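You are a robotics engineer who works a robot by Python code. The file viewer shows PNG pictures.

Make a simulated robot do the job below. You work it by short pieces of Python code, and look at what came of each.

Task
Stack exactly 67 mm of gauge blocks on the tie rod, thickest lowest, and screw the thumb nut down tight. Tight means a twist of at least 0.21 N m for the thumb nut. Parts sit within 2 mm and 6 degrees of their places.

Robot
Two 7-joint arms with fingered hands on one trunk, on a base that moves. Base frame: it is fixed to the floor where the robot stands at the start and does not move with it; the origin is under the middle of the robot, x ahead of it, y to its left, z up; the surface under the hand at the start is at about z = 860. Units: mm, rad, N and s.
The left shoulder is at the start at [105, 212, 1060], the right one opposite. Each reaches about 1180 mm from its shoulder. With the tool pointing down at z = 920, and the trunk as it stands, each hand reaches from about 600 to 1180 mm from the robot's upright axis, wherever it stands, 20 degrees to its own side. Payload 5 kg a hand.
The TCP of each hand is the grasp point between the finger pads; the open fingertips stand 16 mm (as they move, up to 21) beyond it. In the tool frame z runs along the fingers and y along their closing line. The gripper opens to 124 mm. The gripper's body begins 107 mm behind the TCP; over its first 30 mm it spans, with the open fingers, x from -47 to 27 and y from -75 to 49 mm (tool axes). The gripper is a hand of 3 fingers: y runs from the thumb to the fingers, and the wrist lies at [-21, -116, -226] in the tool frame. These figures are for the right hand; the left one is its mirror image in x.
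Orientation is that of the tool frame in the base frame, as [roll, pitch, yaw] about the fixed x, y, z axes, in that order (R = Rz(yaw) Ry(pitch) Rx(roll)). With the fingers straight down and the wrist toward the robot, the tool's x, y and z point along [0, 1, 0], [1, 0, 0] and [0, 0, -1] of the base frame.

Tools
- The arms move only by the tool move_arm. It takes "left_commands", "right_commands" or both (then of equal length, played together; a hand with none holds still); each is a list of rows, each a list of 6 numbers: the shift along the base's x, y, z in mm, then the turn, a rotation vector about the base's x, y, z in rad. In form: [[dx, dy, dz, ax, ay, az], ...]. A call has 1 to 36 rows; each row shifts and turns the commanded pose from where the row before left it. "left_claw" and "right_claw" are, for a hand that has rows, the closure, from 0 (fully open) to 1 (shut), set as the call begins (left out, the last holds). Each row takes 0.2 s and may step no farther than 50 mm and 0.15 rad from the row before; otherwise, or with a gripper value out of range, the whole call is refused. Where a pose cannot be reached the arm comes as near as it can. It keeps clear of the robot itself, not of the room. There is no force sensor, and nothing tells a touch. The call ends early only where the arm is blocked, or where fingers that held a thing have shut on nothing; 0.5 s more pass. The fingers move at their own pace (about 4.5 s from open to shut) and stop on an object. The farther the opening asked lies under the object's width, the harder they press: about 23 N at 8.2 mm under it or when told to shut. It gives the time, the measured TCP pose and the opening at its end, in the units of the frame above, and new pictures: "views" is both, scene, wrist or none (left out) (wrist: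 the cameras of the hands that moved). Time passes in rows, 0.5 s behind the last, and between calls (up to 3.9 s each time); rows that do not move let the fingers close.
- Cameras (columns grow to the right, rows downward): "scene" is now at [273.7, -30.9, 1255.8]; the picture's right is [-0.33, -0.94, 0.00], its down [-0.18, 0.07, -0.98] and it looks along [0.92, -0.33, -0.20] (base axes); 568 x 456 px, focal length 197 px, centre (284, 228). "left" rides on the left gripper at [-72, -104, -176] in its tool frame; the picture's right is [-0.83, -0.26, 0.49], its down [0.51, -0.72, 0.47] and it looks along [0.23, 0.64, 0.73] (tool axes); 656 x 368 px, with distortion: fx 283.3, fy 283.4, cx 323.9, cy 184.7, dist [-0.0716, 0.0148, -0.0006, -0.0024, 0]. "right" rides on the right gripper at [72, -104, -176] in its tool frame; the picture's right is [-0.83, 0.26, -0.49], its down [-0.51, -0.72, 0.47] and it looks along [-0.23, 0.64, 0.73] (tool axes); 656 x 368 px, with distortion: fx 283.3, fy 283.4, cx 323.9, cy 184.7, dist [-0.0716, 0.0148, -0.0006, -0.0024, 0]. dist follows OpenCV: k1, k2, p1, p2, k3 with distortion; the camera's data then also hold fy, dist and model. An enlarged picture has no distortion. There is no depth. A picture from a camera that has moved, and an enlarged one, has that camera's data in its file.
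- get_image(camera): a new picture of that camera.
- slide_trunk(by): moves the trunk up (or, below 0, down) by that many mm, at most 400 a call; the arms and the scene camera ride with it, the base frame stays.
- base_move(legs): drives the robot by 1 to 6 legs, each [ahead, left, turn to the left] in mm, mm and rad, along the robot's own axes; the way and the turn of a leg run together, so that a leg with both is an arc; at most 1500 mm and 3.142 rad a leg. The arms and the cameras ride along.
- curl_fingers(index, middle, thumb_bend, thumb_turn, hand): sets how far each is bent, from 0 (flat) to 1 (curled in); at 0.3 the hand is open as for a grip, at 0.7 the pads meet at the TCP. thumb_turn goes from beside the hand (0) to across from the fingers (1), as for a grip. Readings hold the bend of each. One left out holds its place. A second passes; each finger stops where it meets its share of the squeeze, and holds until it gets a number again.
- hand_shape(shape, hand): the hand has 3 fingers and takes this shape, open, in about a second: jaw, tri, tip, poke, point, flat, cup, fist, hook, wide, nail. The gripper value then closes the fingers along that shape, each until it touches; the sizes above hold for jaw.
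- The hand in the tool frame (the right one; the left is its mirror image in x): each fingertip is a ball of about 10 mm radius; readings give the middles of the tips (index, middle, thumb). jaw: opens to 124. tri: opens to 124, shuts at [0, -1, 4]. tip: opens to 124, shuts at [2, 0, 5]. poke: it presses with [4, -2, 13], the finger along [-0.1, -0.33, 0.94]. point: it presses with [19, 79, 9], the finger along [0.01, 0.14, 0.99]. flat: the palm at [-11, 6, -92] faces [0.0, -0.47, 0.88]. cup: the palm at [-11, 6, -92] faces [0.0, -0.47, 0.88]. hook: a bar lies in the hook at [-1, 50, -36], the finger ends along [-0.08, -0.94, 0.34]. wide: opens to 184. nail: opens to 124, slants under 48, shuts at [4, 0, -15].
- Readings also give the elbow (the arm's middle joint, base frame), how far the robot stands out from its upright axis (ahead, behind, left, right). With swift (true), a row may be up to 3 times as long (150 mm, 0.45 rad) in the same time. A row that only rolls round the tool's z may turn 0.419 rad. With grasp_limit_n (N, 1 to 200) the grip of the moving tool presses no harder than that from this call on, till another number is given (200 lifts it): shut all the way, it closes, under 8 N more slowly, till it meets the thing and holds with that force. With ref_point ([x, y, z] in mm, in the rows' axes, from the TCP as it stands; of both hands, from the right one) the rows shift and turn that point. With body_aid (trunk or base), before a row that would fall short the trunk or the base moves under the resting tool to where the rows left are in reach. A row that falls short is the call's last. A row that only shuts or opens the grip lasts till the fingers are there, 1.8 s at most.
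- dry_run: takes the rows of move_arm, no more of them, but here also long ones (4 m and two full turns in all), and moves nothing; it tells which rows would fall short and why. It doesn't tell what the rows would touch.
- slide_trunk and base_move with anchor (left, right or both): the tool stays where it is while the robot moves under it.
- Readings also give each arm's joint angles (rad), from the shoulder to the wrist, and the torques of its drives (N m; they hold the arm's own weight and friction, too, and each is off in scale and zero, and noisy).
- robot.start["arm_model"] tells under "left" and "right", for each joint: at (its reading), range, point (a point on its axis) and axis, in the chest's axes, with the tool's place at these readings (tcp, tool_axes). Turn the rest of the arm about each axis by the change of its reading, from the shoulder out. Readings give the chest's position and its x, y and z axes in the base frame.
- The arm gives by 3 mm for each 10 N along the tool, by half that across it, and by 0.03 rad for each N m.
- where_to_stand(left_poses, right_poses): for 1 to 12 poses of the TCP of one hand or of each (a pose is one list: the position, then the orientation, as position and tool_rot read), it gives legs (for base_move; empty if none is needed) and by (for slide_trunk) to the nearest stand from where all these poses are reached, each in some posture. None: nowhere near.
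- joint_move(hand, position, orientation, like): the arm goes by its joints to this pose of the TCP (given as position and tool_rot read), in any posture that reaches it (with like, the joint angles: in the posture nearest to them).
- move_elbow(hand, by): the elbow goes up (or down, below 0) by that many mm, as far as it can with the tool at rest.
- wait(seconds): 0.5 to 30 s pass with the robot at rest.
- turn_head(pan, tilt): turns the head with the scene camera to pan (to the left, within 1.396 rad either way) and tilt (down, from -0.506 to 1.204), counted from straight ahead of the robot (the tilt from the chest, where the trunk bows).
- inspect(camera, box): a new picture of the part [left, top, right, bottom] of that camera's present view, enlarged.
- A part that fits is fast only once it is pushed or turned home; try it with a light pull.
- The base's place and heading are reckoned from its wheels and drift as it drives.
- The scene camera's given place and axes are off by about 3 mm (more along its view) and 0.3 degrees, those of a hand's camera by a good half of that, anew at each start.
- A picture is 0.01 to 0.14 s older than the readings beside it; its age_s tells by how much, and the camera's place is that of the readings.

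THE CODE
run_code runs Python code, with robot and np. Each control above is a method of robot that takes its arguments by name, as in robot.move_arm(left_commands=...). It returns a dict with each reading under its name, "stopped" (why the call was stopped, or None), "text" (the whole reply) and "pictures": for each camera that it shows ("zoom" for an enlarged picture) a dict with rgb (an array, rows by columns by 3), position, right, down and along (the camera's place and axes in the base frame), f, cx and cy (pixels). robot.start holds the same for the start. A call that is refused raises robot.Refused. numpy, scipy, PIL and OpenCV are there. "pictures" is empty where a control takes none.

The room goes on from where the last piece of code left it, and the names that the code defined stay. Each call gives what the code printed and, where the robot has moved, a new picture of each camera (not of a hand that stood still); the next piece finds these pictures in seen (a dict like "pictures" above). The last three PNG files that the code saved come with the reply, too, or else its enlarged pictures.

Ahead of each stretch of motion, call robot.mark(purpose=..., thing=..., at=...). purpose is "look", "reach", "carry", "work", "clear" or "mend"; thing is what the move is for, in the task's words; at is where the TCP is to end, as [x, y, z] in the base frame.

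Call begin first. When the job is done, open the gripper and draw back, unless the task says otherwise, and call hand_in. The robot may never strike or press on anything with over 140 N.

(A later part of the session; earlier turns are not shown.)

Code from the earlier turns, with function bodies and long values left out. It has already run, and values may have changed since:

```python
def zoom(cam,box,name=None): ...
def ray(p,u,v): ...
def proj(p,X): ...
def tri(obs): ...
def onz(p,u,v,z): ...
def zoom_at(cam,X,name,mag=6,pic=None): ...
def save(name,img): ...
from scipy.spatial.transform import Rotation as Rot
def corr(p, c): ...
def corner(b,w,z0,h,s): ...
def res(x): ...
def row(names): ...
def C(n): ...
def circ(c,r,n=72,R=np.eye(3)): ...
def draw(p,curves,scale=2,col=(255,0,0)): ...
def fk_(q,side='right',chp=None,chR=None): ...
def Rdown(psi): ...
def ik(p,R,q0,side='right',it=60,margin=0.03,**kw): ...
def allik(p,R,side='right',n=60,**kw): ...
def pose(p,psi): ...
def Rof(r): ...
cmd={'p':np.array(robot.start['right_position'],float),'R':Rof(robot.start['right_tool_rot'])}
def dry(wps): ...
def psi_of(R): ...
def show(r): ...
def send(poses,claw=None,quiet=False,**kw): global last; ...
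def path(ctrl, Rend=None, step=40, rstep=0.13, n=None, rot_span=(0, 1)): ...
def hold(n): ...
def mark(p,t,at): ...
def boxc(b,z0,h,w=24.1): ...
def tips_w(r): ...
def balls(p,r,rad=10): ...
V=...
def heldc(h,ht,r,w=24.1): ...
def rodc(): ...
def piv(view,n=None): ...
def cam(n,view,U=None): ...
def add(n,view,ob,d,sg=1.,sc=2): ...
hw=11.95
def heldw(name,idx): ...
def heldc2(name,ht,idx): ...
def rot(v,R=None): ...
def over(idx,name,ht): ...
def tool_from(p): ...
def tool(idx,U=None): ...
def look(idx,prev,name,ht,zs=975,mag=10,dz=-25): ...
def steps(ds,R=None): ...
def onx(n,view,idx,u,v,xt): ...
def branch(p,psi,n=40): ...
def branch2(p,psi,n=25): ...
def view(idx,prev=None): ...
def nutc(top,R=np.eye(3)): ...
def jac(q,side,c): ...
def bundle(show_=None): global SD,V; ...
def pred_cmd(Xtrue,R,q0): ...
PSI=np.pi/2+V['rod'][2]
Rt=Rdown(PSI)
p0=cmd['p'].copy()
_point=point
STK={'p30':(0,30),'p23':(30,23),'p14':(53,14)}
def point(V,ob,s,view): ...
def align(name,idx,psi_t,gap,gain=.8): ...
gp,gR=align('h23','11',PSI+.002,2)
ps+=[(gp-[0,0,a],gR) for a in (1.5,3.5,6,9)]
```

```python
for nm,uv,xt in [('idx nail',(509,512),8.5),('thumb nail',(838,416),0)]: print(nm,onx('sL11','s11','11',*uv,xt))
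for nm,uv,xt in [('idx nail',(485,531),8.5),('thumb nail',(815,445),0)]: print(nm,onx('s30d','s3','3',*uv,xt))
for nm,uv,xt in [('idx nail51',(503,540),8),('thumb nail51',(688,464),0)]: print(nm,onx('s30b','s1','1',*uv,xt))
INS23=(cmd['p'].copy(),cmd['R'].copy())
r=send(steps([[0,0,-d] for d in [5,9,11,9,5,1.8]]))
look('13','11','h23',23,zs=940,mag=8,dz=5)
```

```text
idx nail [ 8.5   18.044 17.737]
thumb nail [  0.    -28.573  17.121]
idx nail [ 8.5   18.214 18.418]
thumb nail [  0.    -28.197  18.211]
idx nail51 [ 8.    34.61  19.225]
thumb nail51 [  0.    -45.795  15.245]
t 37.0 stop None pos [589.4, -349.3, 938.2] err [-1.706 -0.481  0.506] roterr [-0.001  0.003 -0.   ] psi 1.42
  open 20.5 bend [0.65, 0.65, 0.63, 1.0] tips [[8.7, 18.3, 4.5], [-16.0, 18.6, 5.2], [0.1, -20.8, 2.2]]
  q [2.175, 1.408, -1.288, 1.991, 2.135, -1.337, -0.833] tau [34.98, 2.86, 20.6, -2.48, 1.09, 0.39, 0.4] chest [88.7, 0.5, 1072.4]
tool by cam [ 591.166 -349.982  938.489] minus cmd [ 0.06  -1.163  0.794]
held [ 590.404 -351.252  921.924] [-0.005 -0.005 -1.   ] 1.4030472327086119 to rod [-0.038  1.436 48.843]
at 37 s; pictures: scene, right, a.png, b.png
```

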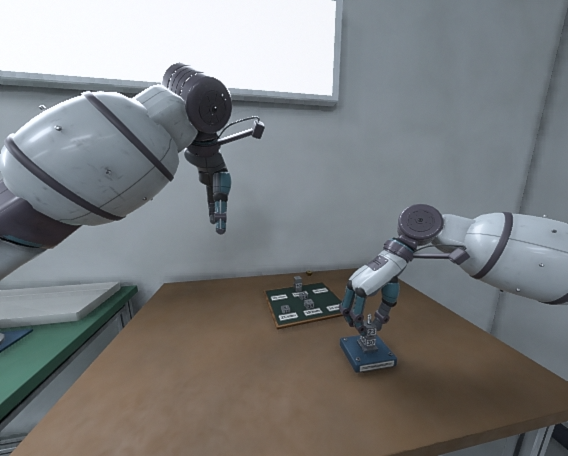

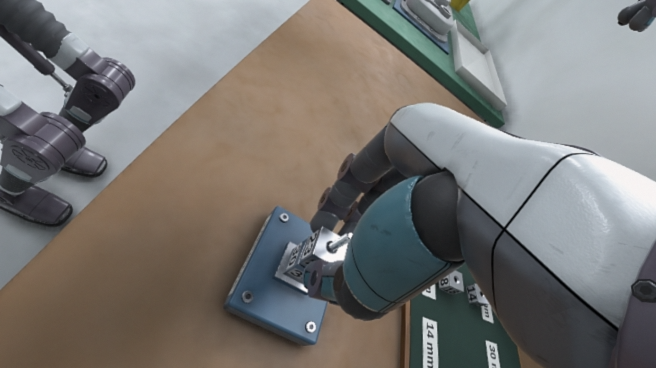

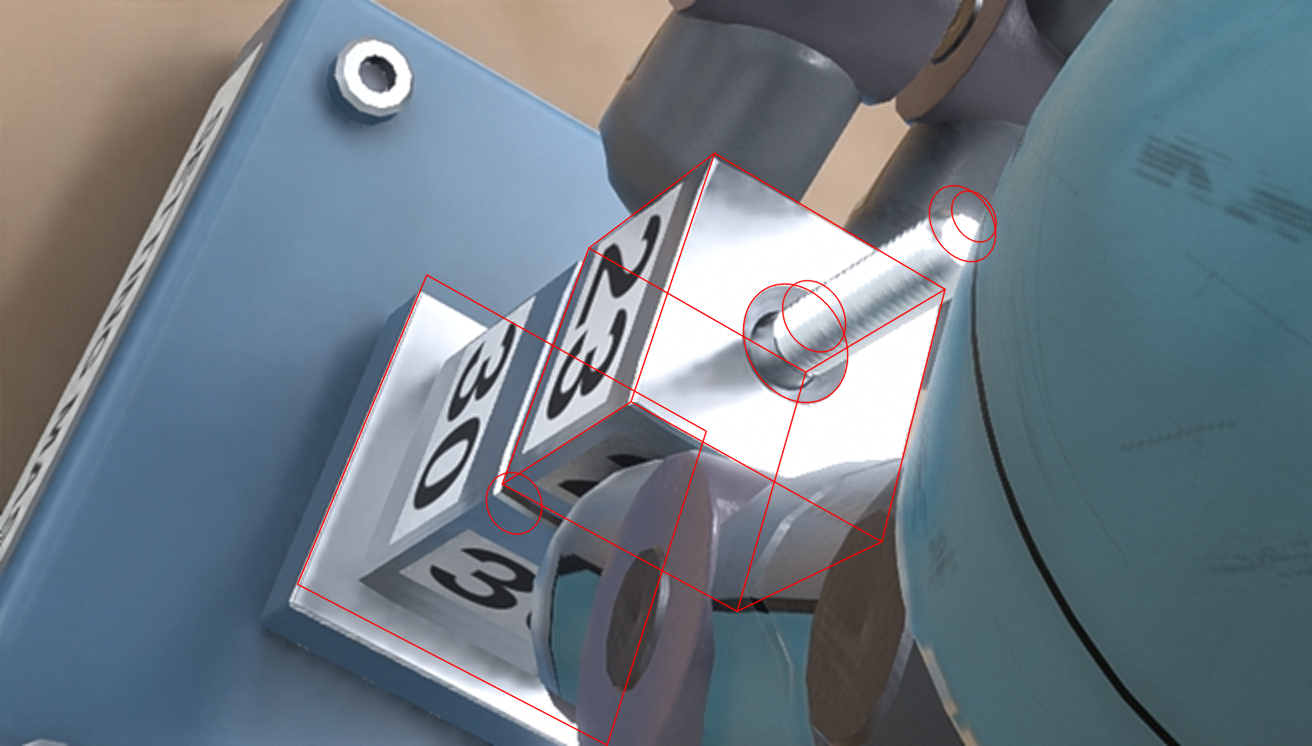

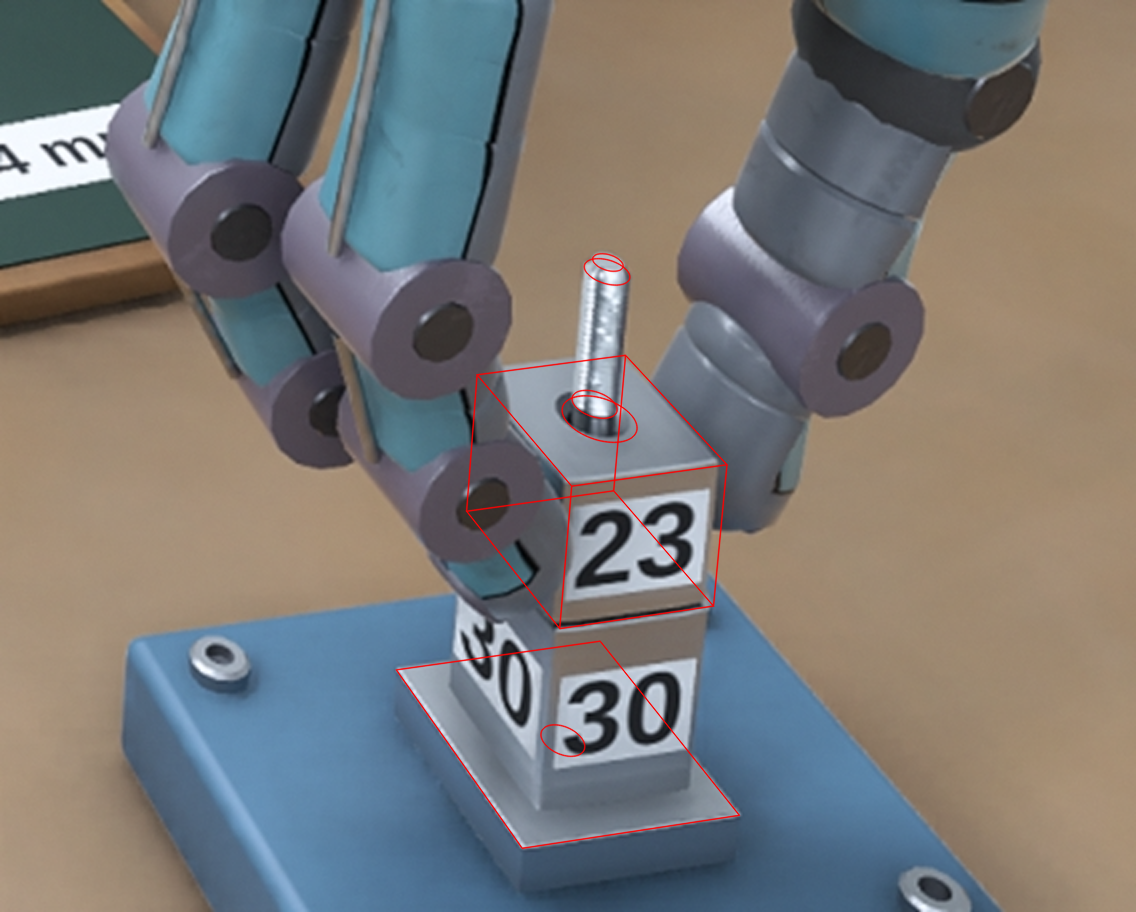

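```python
r=send(steps([[0,0,-0.8]]))
mark('clear','23 mm gauge block',cmd['p']+[0,0,70])
r=send(hold(1),claw=0.66)
Rt=Rdown(np.pi/2+V['14'][2])
g14,gR=pred_cmd(np.array([*V['14'][:2],V['wz'][1]])-Rt@[-1.7,-.3,15.5],Rt,[2.3,.78,-1.6,1.13,2.2,-1.45,-1.4]);print(g14)
mark('reach','14 mm gauge block',g14)
p0=cmd['p'].copy()
ps=steps([[0,0,8],[0,0,18],[0,0,24]])
sv=dict(cmd);cmd['p']=ps[-1][0]
ps2=path([p0+[5,0,100],g14+[-10,0,150],g14+[0,0,42]],gR,step=32);cmd.update(sv)
r=send(ps+ps2[1:])
view('14','11')
zoom_at('right',[*V['14'][:2],882],'r1414',mag=3.5)
zoom_at('scene',[*V['14'][:2],900],'s1414',mag=9)
cu=boxc(V['14'],V['wz'][1],14)+[circ(V['50'],5),circ(V['18'],5),circ(V['11'],5)]
save('a',draw(cam('r1414','r14'),cu));save('b',draw(cam('s1414','s14'),cu))
```

```text
t 37.3 stop None pos [589.5, -349.3, 938.2] err [-1.606 -0.481  1.306] roterr [-0.001  0.003 -0.   ] psi 1.42
  open 20.5 bend [0.65, 0.65, 0.63, 1.0] tips [[8.7, 18.3, 4.5], [-16.0, 18.6, 5.2], [0.1, -20.8, 2.2]]
  q [2.175, 1.408, -1.288, 1.991, 2.135, -1.337, -0.833] tau [33.18, 2.38, 19.84, -3.46, 0.91, 0.44, 0.36] chest [88.7, 0.6, 1072.4]
t 38.8 stop None pos [591.0, -348.6, 936.3] err [-0.106  0.219 -0.594] roterr [-0.001  0.003 -0.   ] psi 1.42
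  open 42.2 bend [0.57, 0.57, 0.57, 1.0] tips [[9.4, 31.2, 3.7], [-17.1, 30.3, 5.0], [0.1, -31.7, 3.6]]
  q [2.173, 1.408, -1.29, 1.991, 2.135, -1.335, -0.834] tau [33.15, 3.14, 19.88, -2.53, 0.74, 0.38, 0.37] chest [88.6, 0.6, 1072.4]
pred True [ 2.305  0.811 -1.596  1.153  2.234 -1.464 -1.338] [ 0.483 -0.473  1.748  0.001 -0.002 -0.004]
[ 854.206 -305.757  885.223]
t 42.0 stop None pos [854.5, -307.2, 926.5] err [ 0.294 -1.443 -0.723] roterr [-0.003  0.    -0.002] psi 1.664
  open 42.5 bend [0.57, 0.57, 0.57, 1.0] tips [[9.4, 31.2, 3.7], [-17.1, 30.3, 5.0], [0.1, -31.7, 3.6]]
  q [2.225, 0.792, -1.342, 1.14, 2.094, -1.595, -1.253] tau [66.38, 1.75, 19.16, 0.74, 0.89, 0.21, 0.34] chest [89.4, 0.7, 1070.1]
tool by cam [ 854.47  -306.757  925.267] minus cmd [ 0.263 -1.001 -1.956]
at 42 s; pictures: scene, right, a.png, b.png
```

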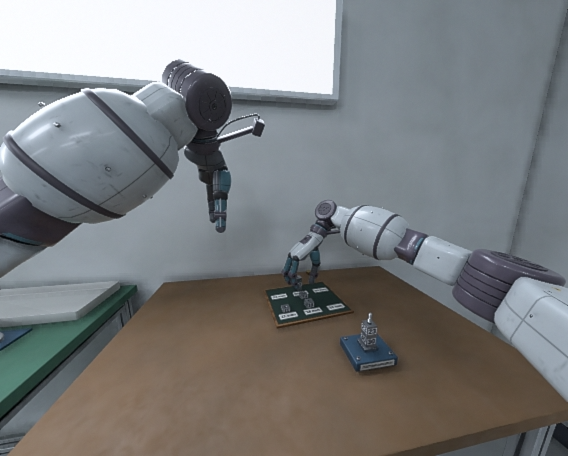

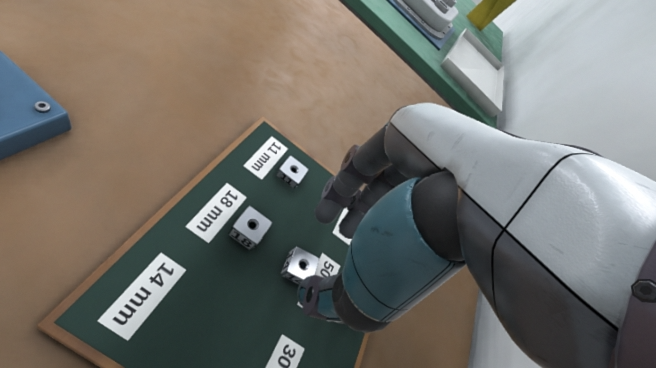

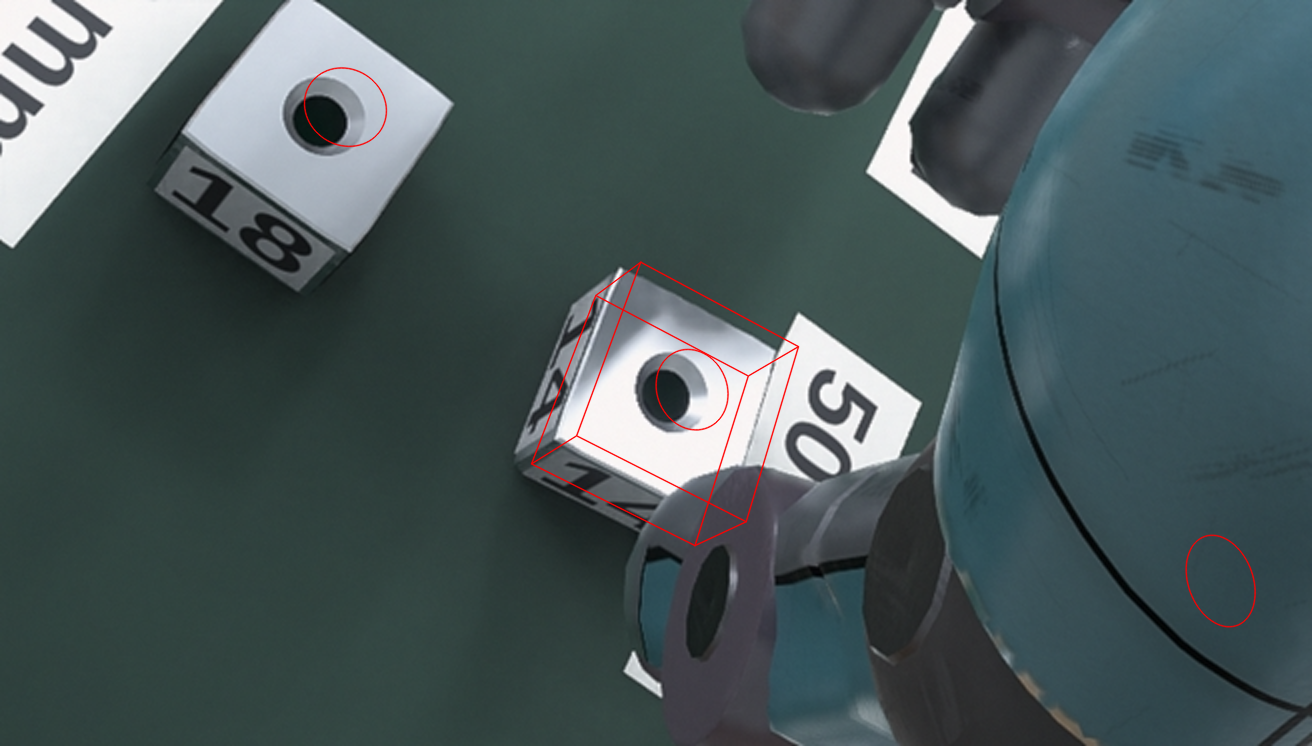

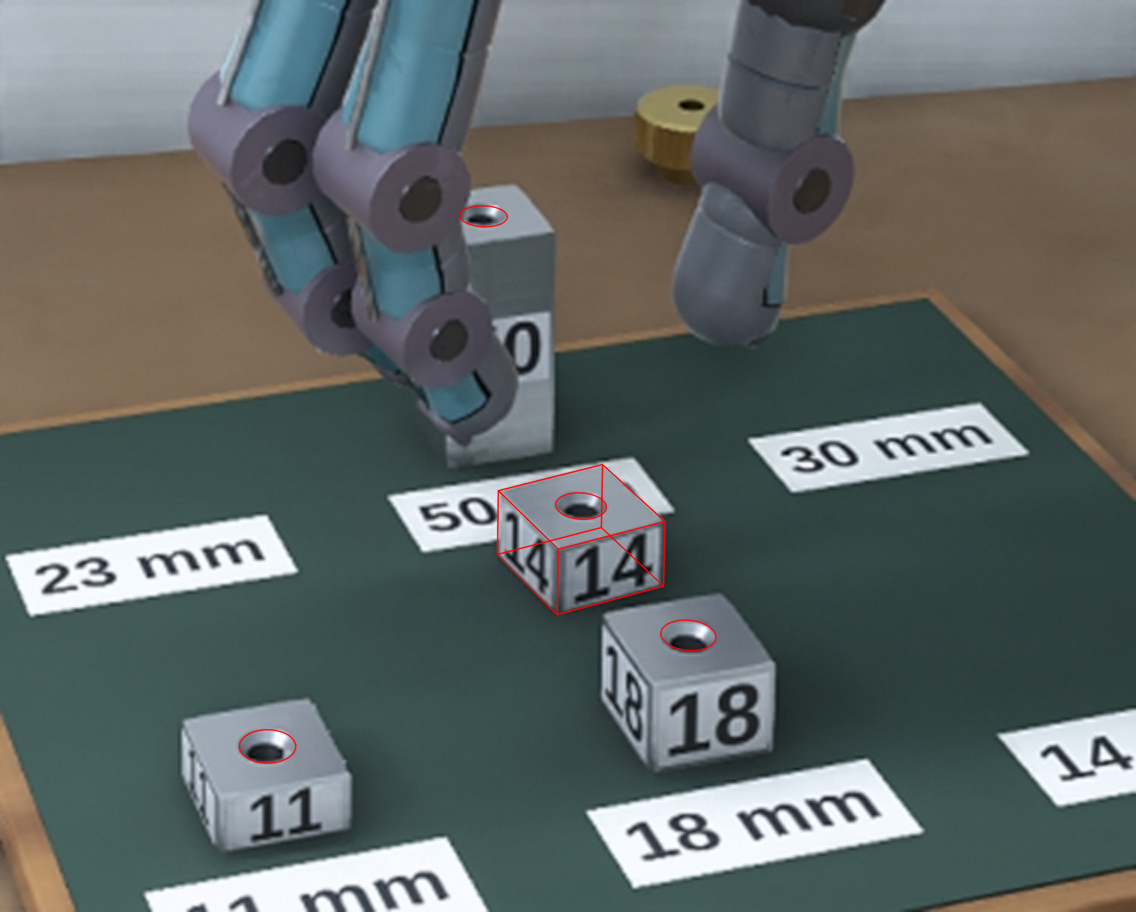

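```python
add('r1414','r14','14',{(-1,1,1):(620,267),(1,1,1):(777,351),(-1,-1,1):(555,439),(0,0,1):(671,392)},1.)
add('r1414','r14','18',{None:(324,115)},.8)
V['cap14']=tri([(cam('r1414','r14'),354,301),(cam('s1414','s14'),406.5,95.5)])[0]
add('r1414','r14','cap14',{None:(708,602)},1);add('s1414','s14','cap14',{None:(813,191)},.7)
add('s1414','s14','14',{(0,0,1):(580.5,506)},.7)
bundle(['wz','14','vr14'])
p,R=tool('14');print('14 in tool',R.T@(np.array([*V['14'][:2],V['wz'][1]])-p),psi_of(R),R[:,2],'cap',R.T@(V['cap14']-p))
print(V['h23'],V['h30'])
for xt in (0,2,4):
  print(onx('s1414','s14','14',463,446,8.5+xt),onx('s1414','s14','14',755,348,xt))
```

```text
rms 0.5692992139057322 prior chi2 31.238122853781398
wz [ 23.646 871.221] [0.072 1.773] 
14 [ 856.621 -306.811    0.092] [0.973 1.124 0.004] 
vr14 [ 0.852  0.567  1.9   -0.    -0.001 -0.003] [1.006 1.111 1.71  0.003 0.003 0.003] [ 0.382 -0.264  1.649 -0.    -0.001 -0.003]
14 in tool [-1.314 -0.565 55.947] 1.661277300795419 [-0.001 -0.003 -1.   ] cap [ 11.54  -45.099 -21.476]
[-0.575 -1.017 17.21   0.013  0.006  0.014] [-1.159  0.206 19.889  0.01   0.002  0.003]
[ 8.5   31.162 16.627] [  0.    -39.974  16.213]
[10.5   32.245 15.37 ] [  2.    -38.65   14.976]
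[12.5   33.327 14.112] [  4.    -37.326  13.74 ]
at 42 s; pictures: none, as the robot has not moved
```

```python
dl=np.array([*V['14'][:2],V['wz'][1]])-R@[-1.2,-.6,15.0]-p;print(dl)
g=cmd['p']+dl
mark('reach','14 mm gauge block',g)
r=send(path([g],n=6),claw=0.70)
view('15','14')
zoom_at('right',[*V['14'][:2],882],'r1415',mag=3.5)
zoom_at('scene',[*V['14'][:2],885],'s1415',mag=14)
save('a',draw(cam('r1415','r15'),cu));save('b',draw(cam('s1415','s14'),cu))
```

```text
[  0.066  -0.084 -40.947]
t 43.4 stop None pos [853.3, -307.4, 886.1] err [-0.972 -1.559 -0.176] roterr [-0.004 -0.    -0.002] psi 1.664
  open 38.4 bend [0.58, 0.58, 0.57, 1.0] tips [[8.4, 28.1, 4.5], [-14.4, 27.0, 4.5], [-0.1, -29.0, 3.2]]
  q [2.169, 0.803, -1.347, 1.157, 2.079, -1.55, -1.279] tau [65.83, 3.02, 19.81, 1.34, 1.1, 0.07, 0.33] chest [89.5, 0.8, 1073.0]
tool by cam [ 854.774 -306.572  886.19 ] minus cmd [ 0.501 -0.731 -0.085]
at 43 s; pictures: scene, right, a.png, b.png
```

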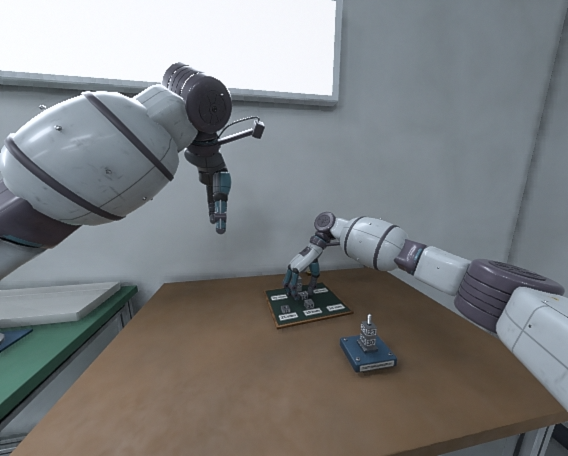

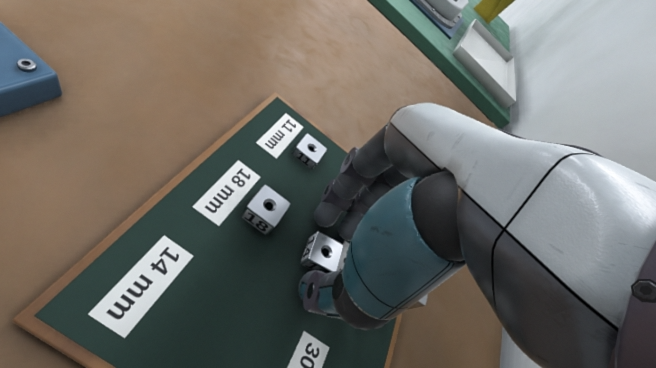

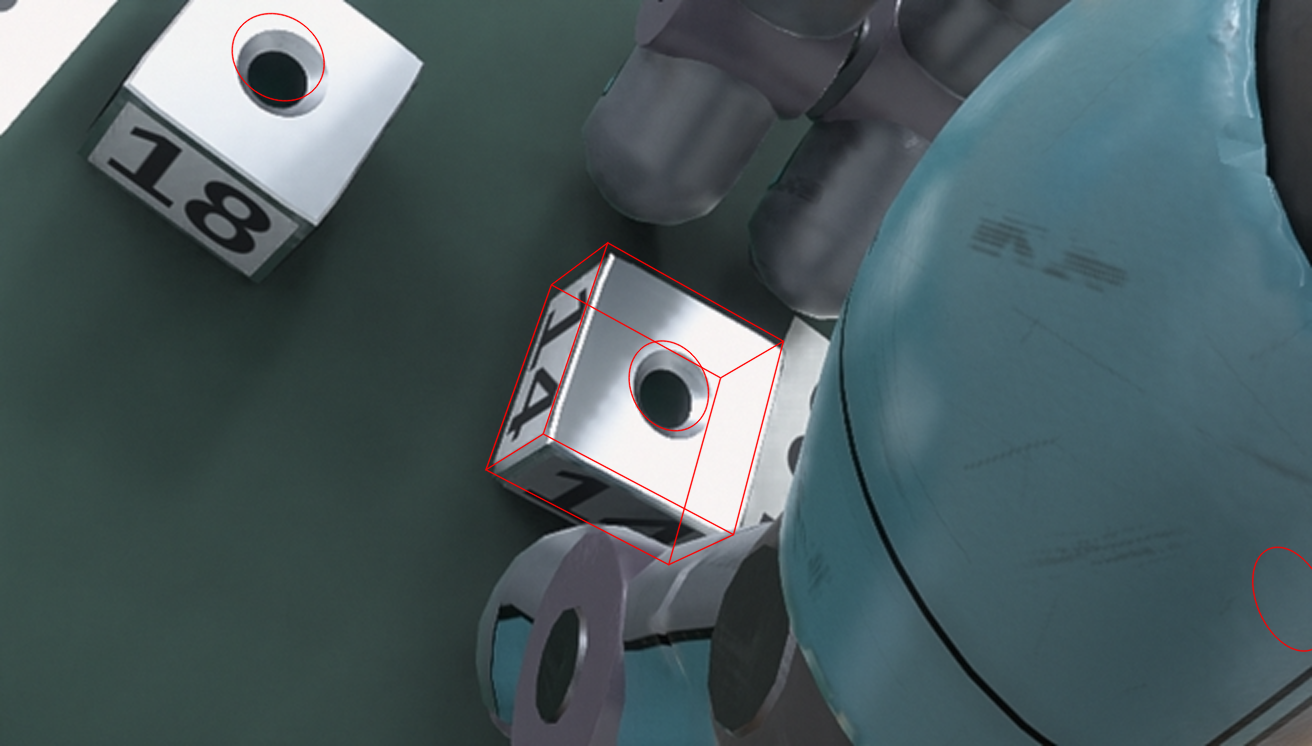

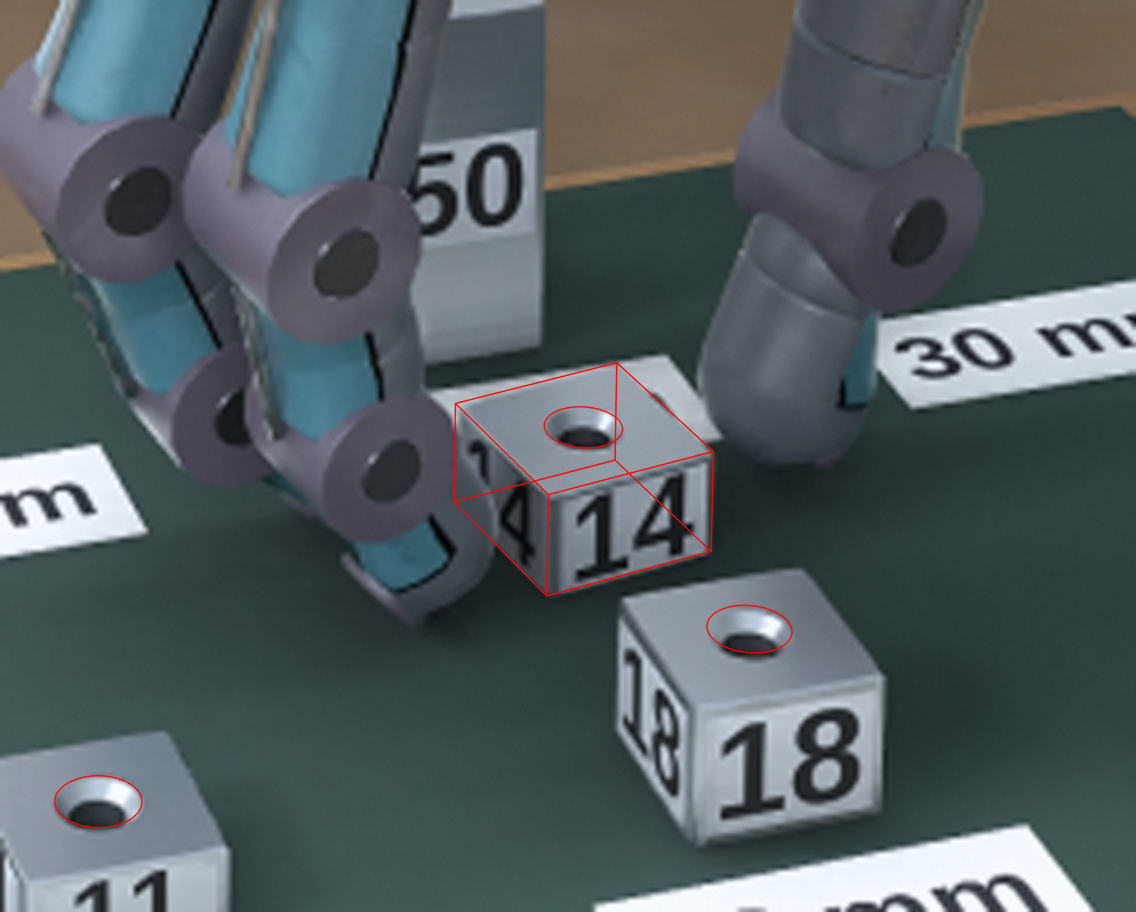

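```python
add('r1415','r15','14',{(-1,1,1):(611,252),(1,1,1):(783,347),(-1,-1,1):(547,441),(0,0,1):(671,393)},1.)
add('r1415','r15','18',{None:(283,73)},.8)
V['cap15']=tri([(cam('r1415','r15'),280,332),(cam('s1415','s14'),459,116)])[0]
add('r1415','r15','cap15',{None:(558,664)},1);add('s1415','s15','cap15',{None:(919,233)},.8)
add('s1415','s15','14',{(0,0,1):(584,428)},.8)
bundle(['wz','14','vr15'])
p,R=tool('15');print('14 in tool',R.T@(np.array([*V['14'][:2],V['wz'][1]])-p),psi_of(R),R[:,2],'cap',R.T@(V['cap15']-p))
print(p-tool('14')[0])
```

```text
rms 0.5592440582378811 prior chi2 32.70456981316939
wz [ 23.657 871.098] [0.071 1.757] 
14 [ 856.796 -306.956    0.092] [0.921 1.09  0.004] 
vr15 [ 0.379  0.191  2.142 -0.001 -0.001 -0.004] [0.936 1.077 1.577 0.003 0.003 0.003] [ 0.531 -0.24   1.593 -0.001 -0.001 -0.003]
14 in tool [-1.582 -0.614 17.239] 1.6601887907215838 [ 0.001 -0.006 -1.   ] cap [ 11.495 -42.278 -20.679]
[ -0.393  -0.133 -38.343]
at 43 s; pictures: none, as the robot has not moved
```

```python
r=send(steps([[0,0,-2.2]]))
r=send(hold(1),claw=1.0,grasp_limit_n=12)
view('16','15')
zoom_at('right',[*V['14'][:2],882],'r1416',mag=3.5)
zoom_at('scene',[*V['14'][:2],885],'s1416',mag=14)
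cu=boxc(V['14'],V['wz'][1],14)+[circ(V['50'],5),circ(V['18'],5),circ(V['11'],5)]
save('a',draw(cam('r1416','r16'),cu));save('b',draw(cam('s1416','s14'),cu))
```

```text
t 43.8 stop None pos [853.3, -305.6, 885.4] err [-0.972  0.241  1.324] roterr [-0.002 -0.002 -0.002] psi 1.664
  open 38.1 bend [0.58, 0.58, 0.57, 1.0] tips [[8.4, 28.1, 4.5], [-14.4, 27.0, 4.5], [-0.1, -29.0, 3.2]]
  q [2.168, 0.803, -1.346, 1.157, 2.079, -1.548, -1.281] tau [63.21, 3.5, 18.59, 1.16, 0.82, 0.08, 0.35] chest [89.2, 0.8, 1073.1]
t 45.5 stop None pos [853.7, -305.2, 885.5] err [-0.572  0.641  1.424] roterr [-0.001  0.    -0.002] psi 1.664
  open 21.8 bend [0.64, 0.64, 0.62, 1.0] tips [[9.1, 18.2, 5.9], [-16.0, 18.8, 5.1], [0.6, -20.5, 3.5]]
  q [2.166, 0.801, -1.346, 1.154, 2.08, -1.548, -1.281] tau [62.68, 2.92, 16.86, 0.88, 0.45, 0.06, 0.36] chest [88.0, 0.6, 1072.1]
tool by cam [ 854.175 -306.272  885.752] minus cmd [-0.098 -0.431  1.676]
at 46 s; pictures: scene, right, a.png, b.png
```

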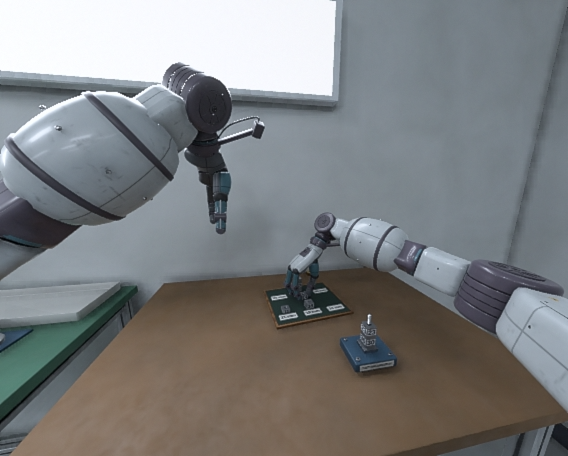

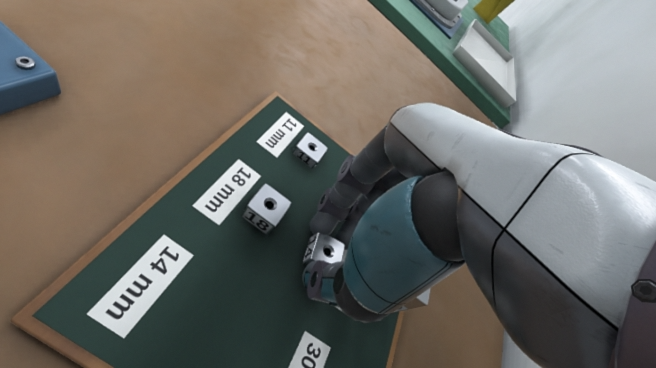

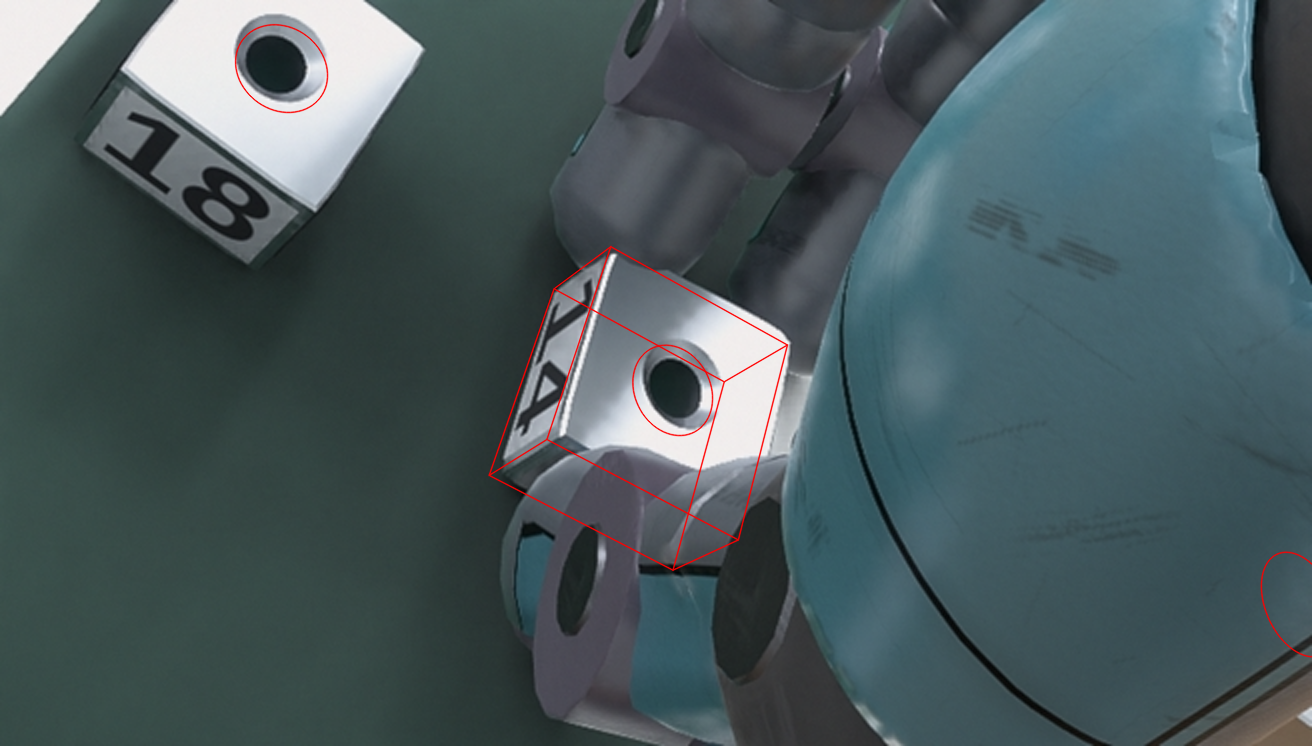

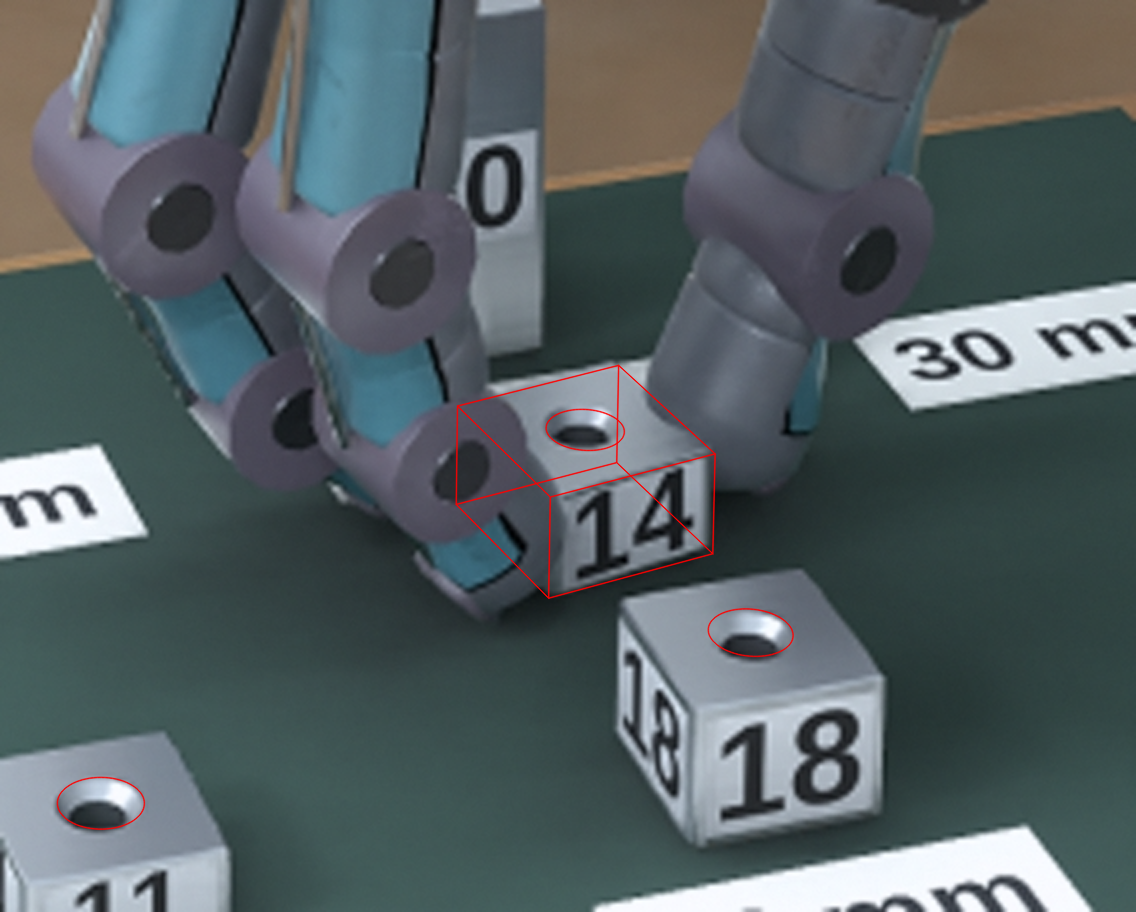

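```python
V['h14']=np.array([-1.8,-.2,16.3,0.005,0,-.03])
gp=INS23[0]+INS23[1]@(V['h23'][:3]-V['h14'][:3])+[0,0,7.7+8];print(gp)
mark('carry','14 mm gauge block',gp-[0,0,8+26.5])
r=send(steps([[0,0,5],[0,0,8],[0,0,8]]))
view('17','15')
p,R=heldw('h14','17')
zoom_at('right',p,'r1417',mag=6);zoom_at('scene',p,'s1417',mag=14)
save('a',draw(cam('r1417','r17'),heldc2('h14',14,'17')));save('b',draw(cam('s1417','s14'),heldc2('h14',14,'17')))
```

```text
[ 589.855 -349.387  993.284]
t 46.6 stop None pos [854.5, -305.4, 906.0] err [0.228 0.441 0.924] roterr [-0.002 -0.002 -0.002] psi 1.664
  open 21.5 bend [0.64, 0.64, 0.62, 1.0] tips [[9.1, 18.2, 5.9], [-16.0, 18.8, 5.1], [0.6, -20.5, 3.5]]
  q [2.197, 0.799, -1.354, 1.15, 2.093, -1.564, -1.271] tau [66.49, 2.46, 19.19, 0.6, 1.11, 0.1, 0.45] chest [88.3, 0.5, 1072.2]
tool by cam [ 853.464 -306.708  906.015] minus cmd [-0.808 -0.868  0.939]
at 47 s; pictures: scene, right, a.png, b.png
```

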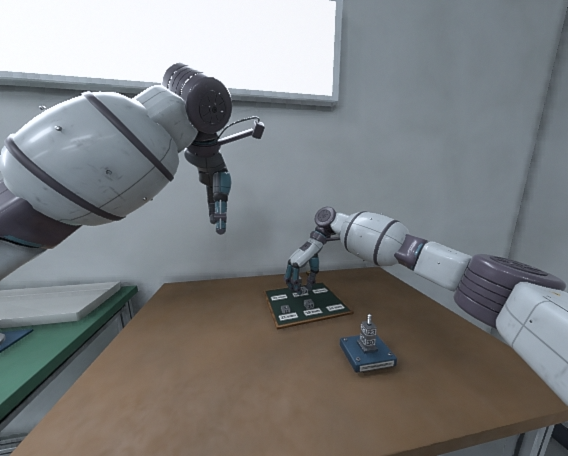

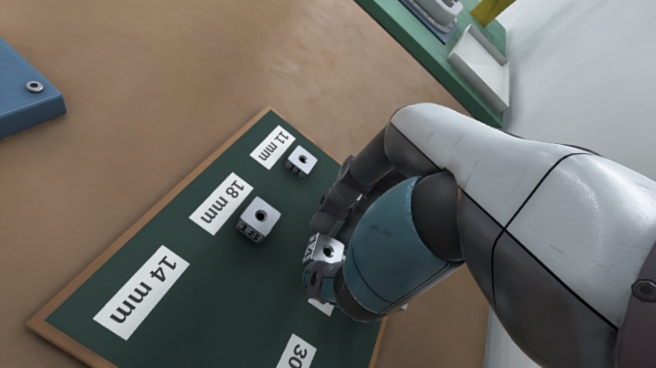

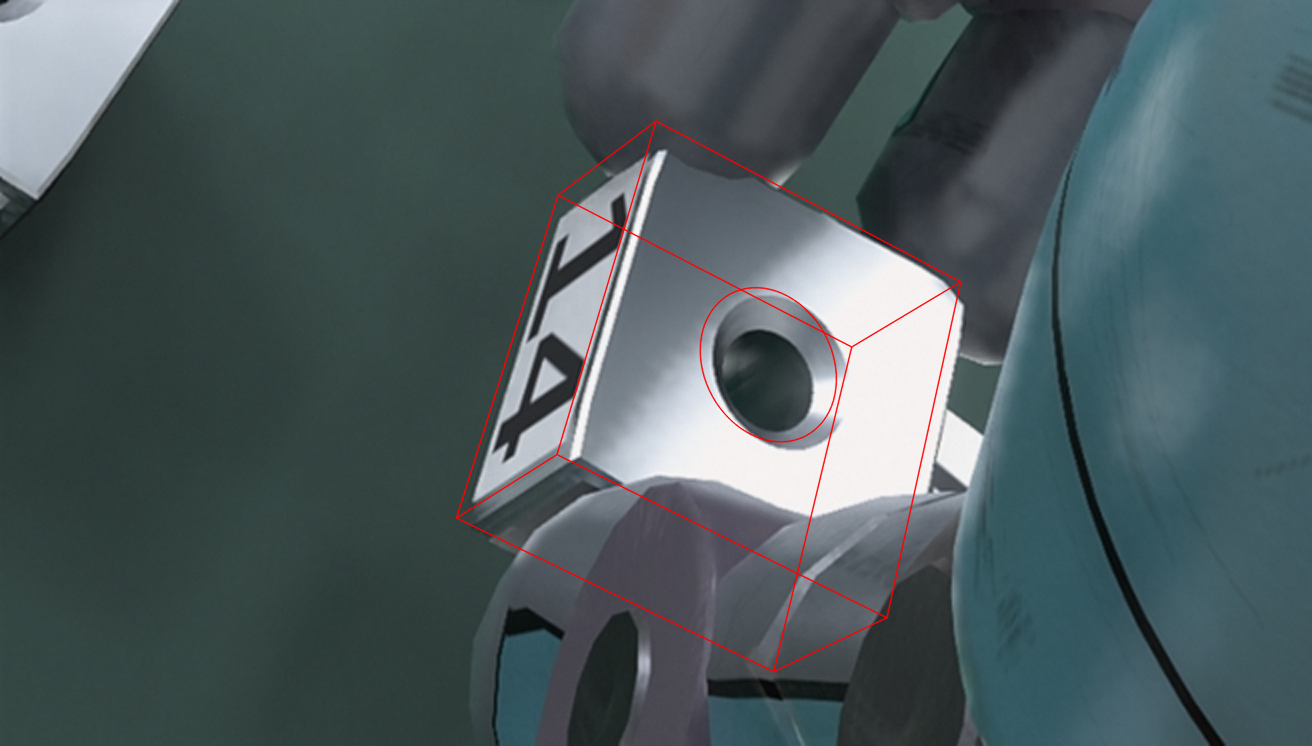

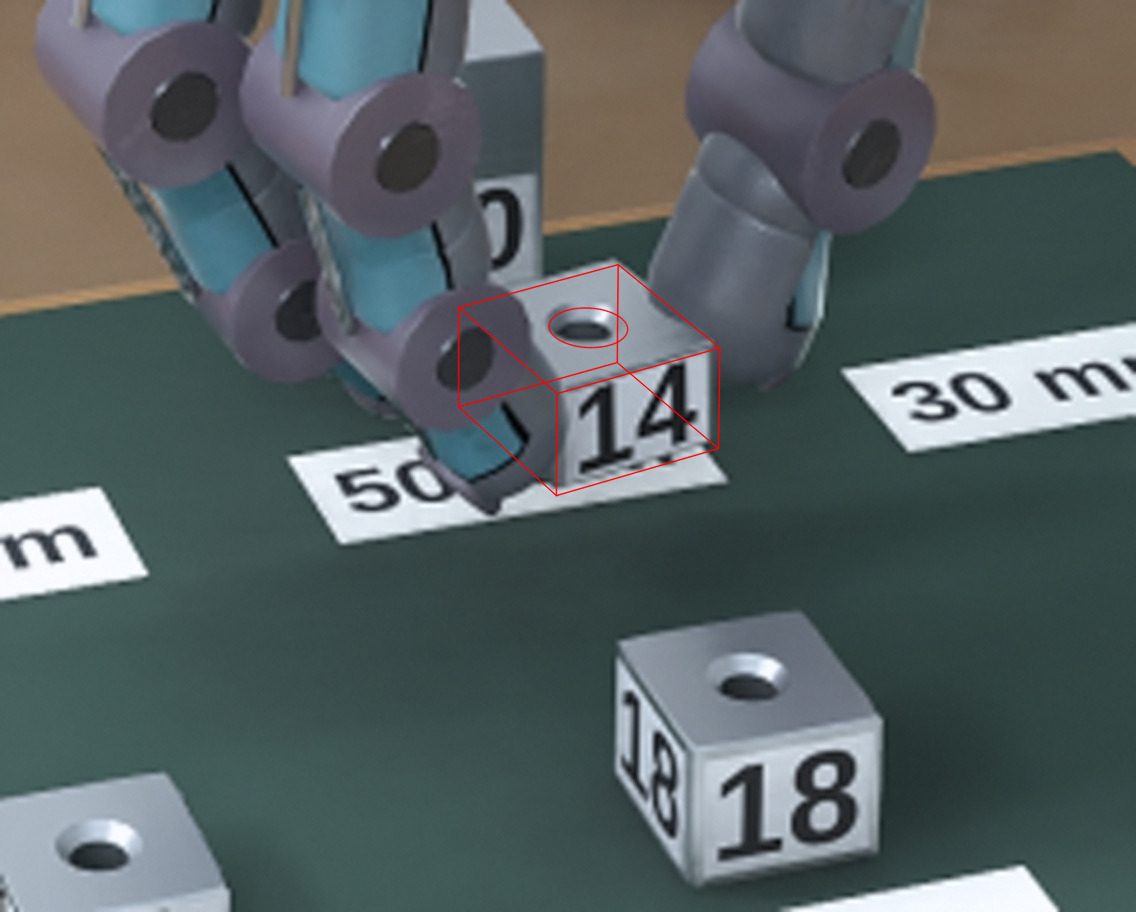

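```python
V['h14']=np.array([-2.6,-.2,16.3,0.005,0,-.055])
gR=rot([0,0,-.06],INS23[1])
gp=INS23[0]+INS23[1]@V['h23'][:3]-gR@V['h14'][:3]+[0,0,7.7+8];print(gp)
p0=cmd['p'].copy()
r=send(path([p0+[0,0,90],gp+[70,10,40],gp],gR,step=28,rot_span=(.12,.97)))
look('18','11','h14',14,zs=965)
```

```text
[ 589.098 -349.11   993.28 ]
t 49.6 stop None pos [588.8, -349.0, 992.8] err [-0.298  0.11  -0.48 ] roterr [-0.004 -0.002  0.001] psi 1.361
  open 21.0 bend [0.65, 0.65, 0.62, 1.0] tips [[8.2, 17.8, 4.7], [-16.3, 17.6, 4.1], [0.6, -20.5, 3.5]]
  q [2.311, 1.398, -1.302, 1.981, 2.157, -1.393, -0.724] tau [34.54, -1.4, 19.97, -4.45, 0.8, 0.51, 0.26] chest [89.9, 0.9, 1070.2]
tool by cam [ 589.08  -348.894  993.731] minus cmd [-0.018  0.216  0.451]
held [ 590.705 -350.318  977.825] [ 0.009 -0.002 -1.   ] 1.4158493944234818 to rod [-0.035  0.055 -7.387]
at 50 s; pictures: scene, right, a.png, b.png
```

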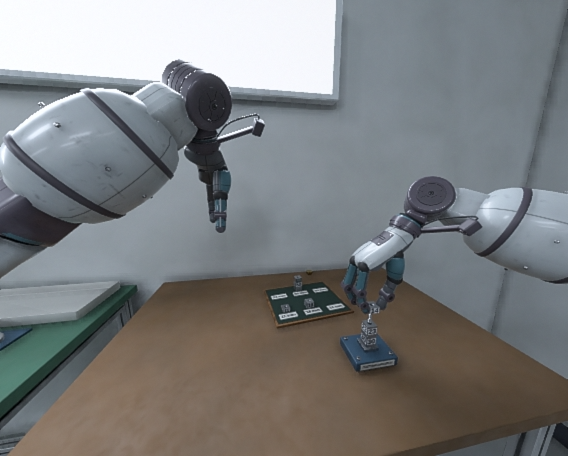

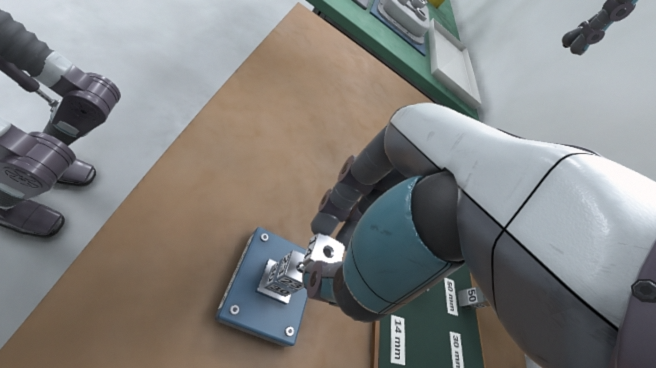

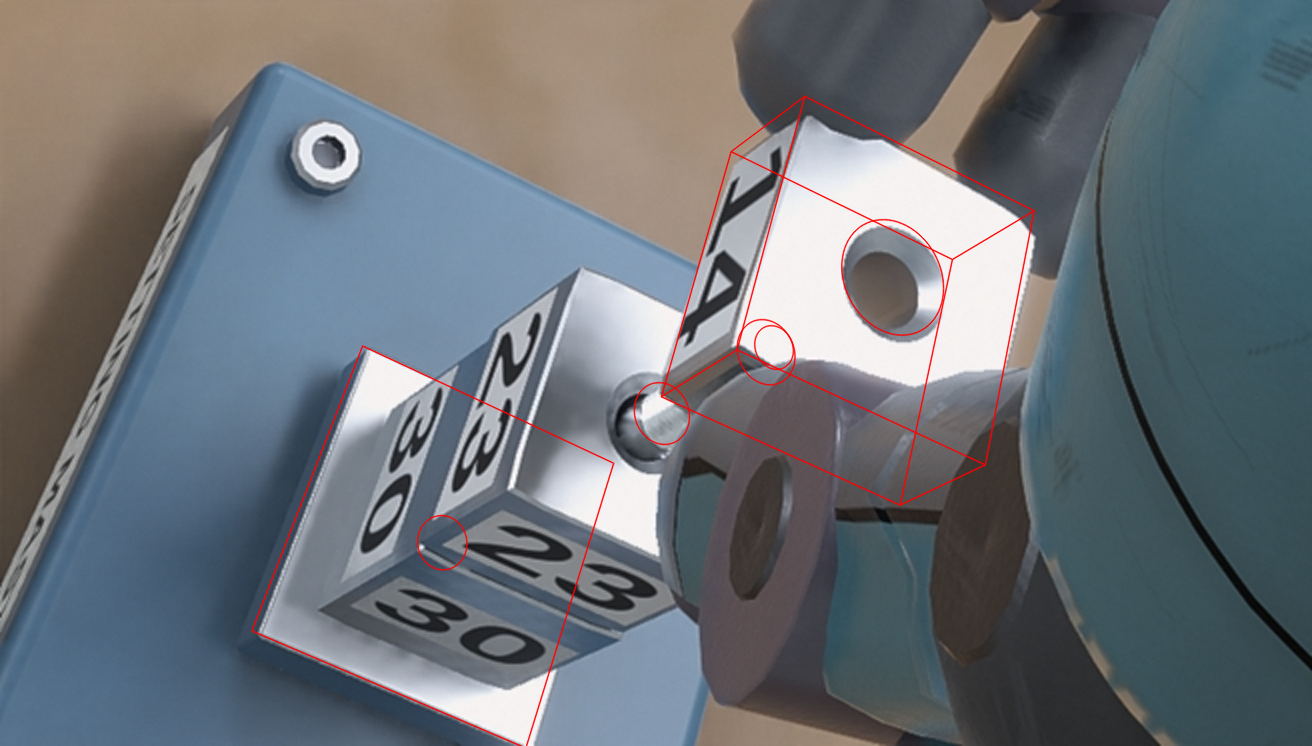

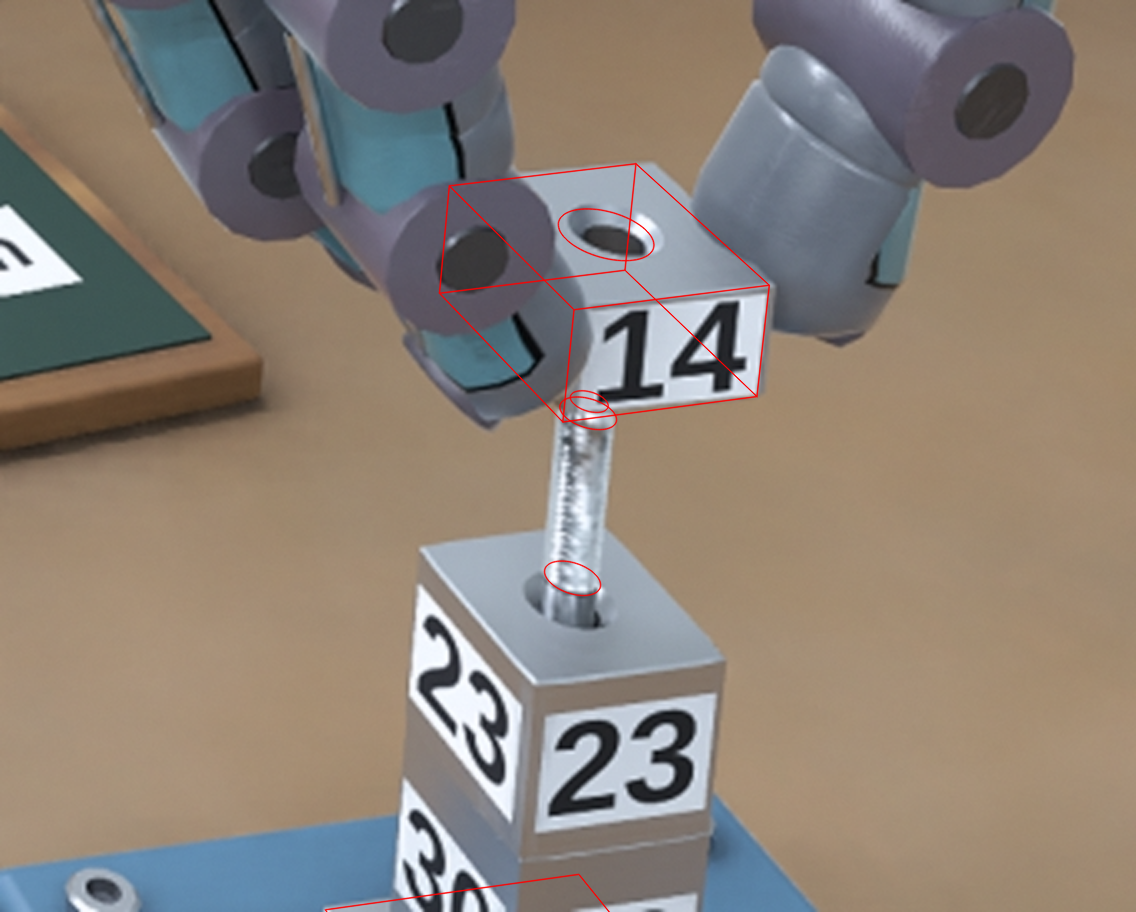

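```python
V['p23']=V['rod'][:3].copy()
add('rL18','r18','h14',{(hw,hw,-14):(806,112),(hw,-hw,-14):(738,346),(0,0,-14):(895,282),(hw,-hw,0):(661,393),(-hw,hw,-14):(1038,229)},1.2)
add('rL18','r18','plat',{(-1,1,0):(363,347),(-1,-1,0):(258,633)})
add('rL18','r18','p23',{(-1,1,1):(580,267),(-1,-1,1):(509,490)},1.2)
add('sL18','s18','h14',{(hw,-hw,-14):(776,287),(-hw,-hw,-14):(650,163),(0,0,-14):(615,232),(hw,-hw,0):(766,394),(hw,hw,0):(569,413)},1.3)
add('sL18','s18','p23',{(1,1,1):(419,548),(-1,1,1):(532,684),(-1,-1,1):(726,659)},1.2)
add('sL18','s18','tip',{23:(572.5,578)})
bundle(['rod','p23','h14','vr18'])
over('18','h14',14)
```

```text
rms 0.5959839088295932 prior chi2 36.83105957001638
  big ('rL18', 'r18', 'h14', (11.95, 11.95, -14), 403.0, 56.0, 1.2) [ 2.152 -3.144]
rod [ 590.765 -349.972   -0.169   34.066  891.13   970.583] [0.869 0.897 0.003 0.093 1.564 1.516] 
p23 [ 590.931 -349.938   -0.168] [0.87  0.933 0.01 ] 
h14 [-2.997 -0.992 16.805  0.025 -0.003 -0.008] [0.674 0.65  1.606 0.011 0.011 0.007] 
vr18 [-1.557 -0.707  1.444  0.003 -0.001 -0.004] [0.797 0.912 1.336 0.002 0.003 0.003] [ 0.159  0.12   1.195  0.002 -0.001 -0.003]
held [ 590.425 -351.131  978.393] [ 0.009 -0.021 -1.   ] 1.3675517451396226 to rod [ 0.341  1.159 -7.81 ]
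at 50 s; pictures: a.png, b.png
```

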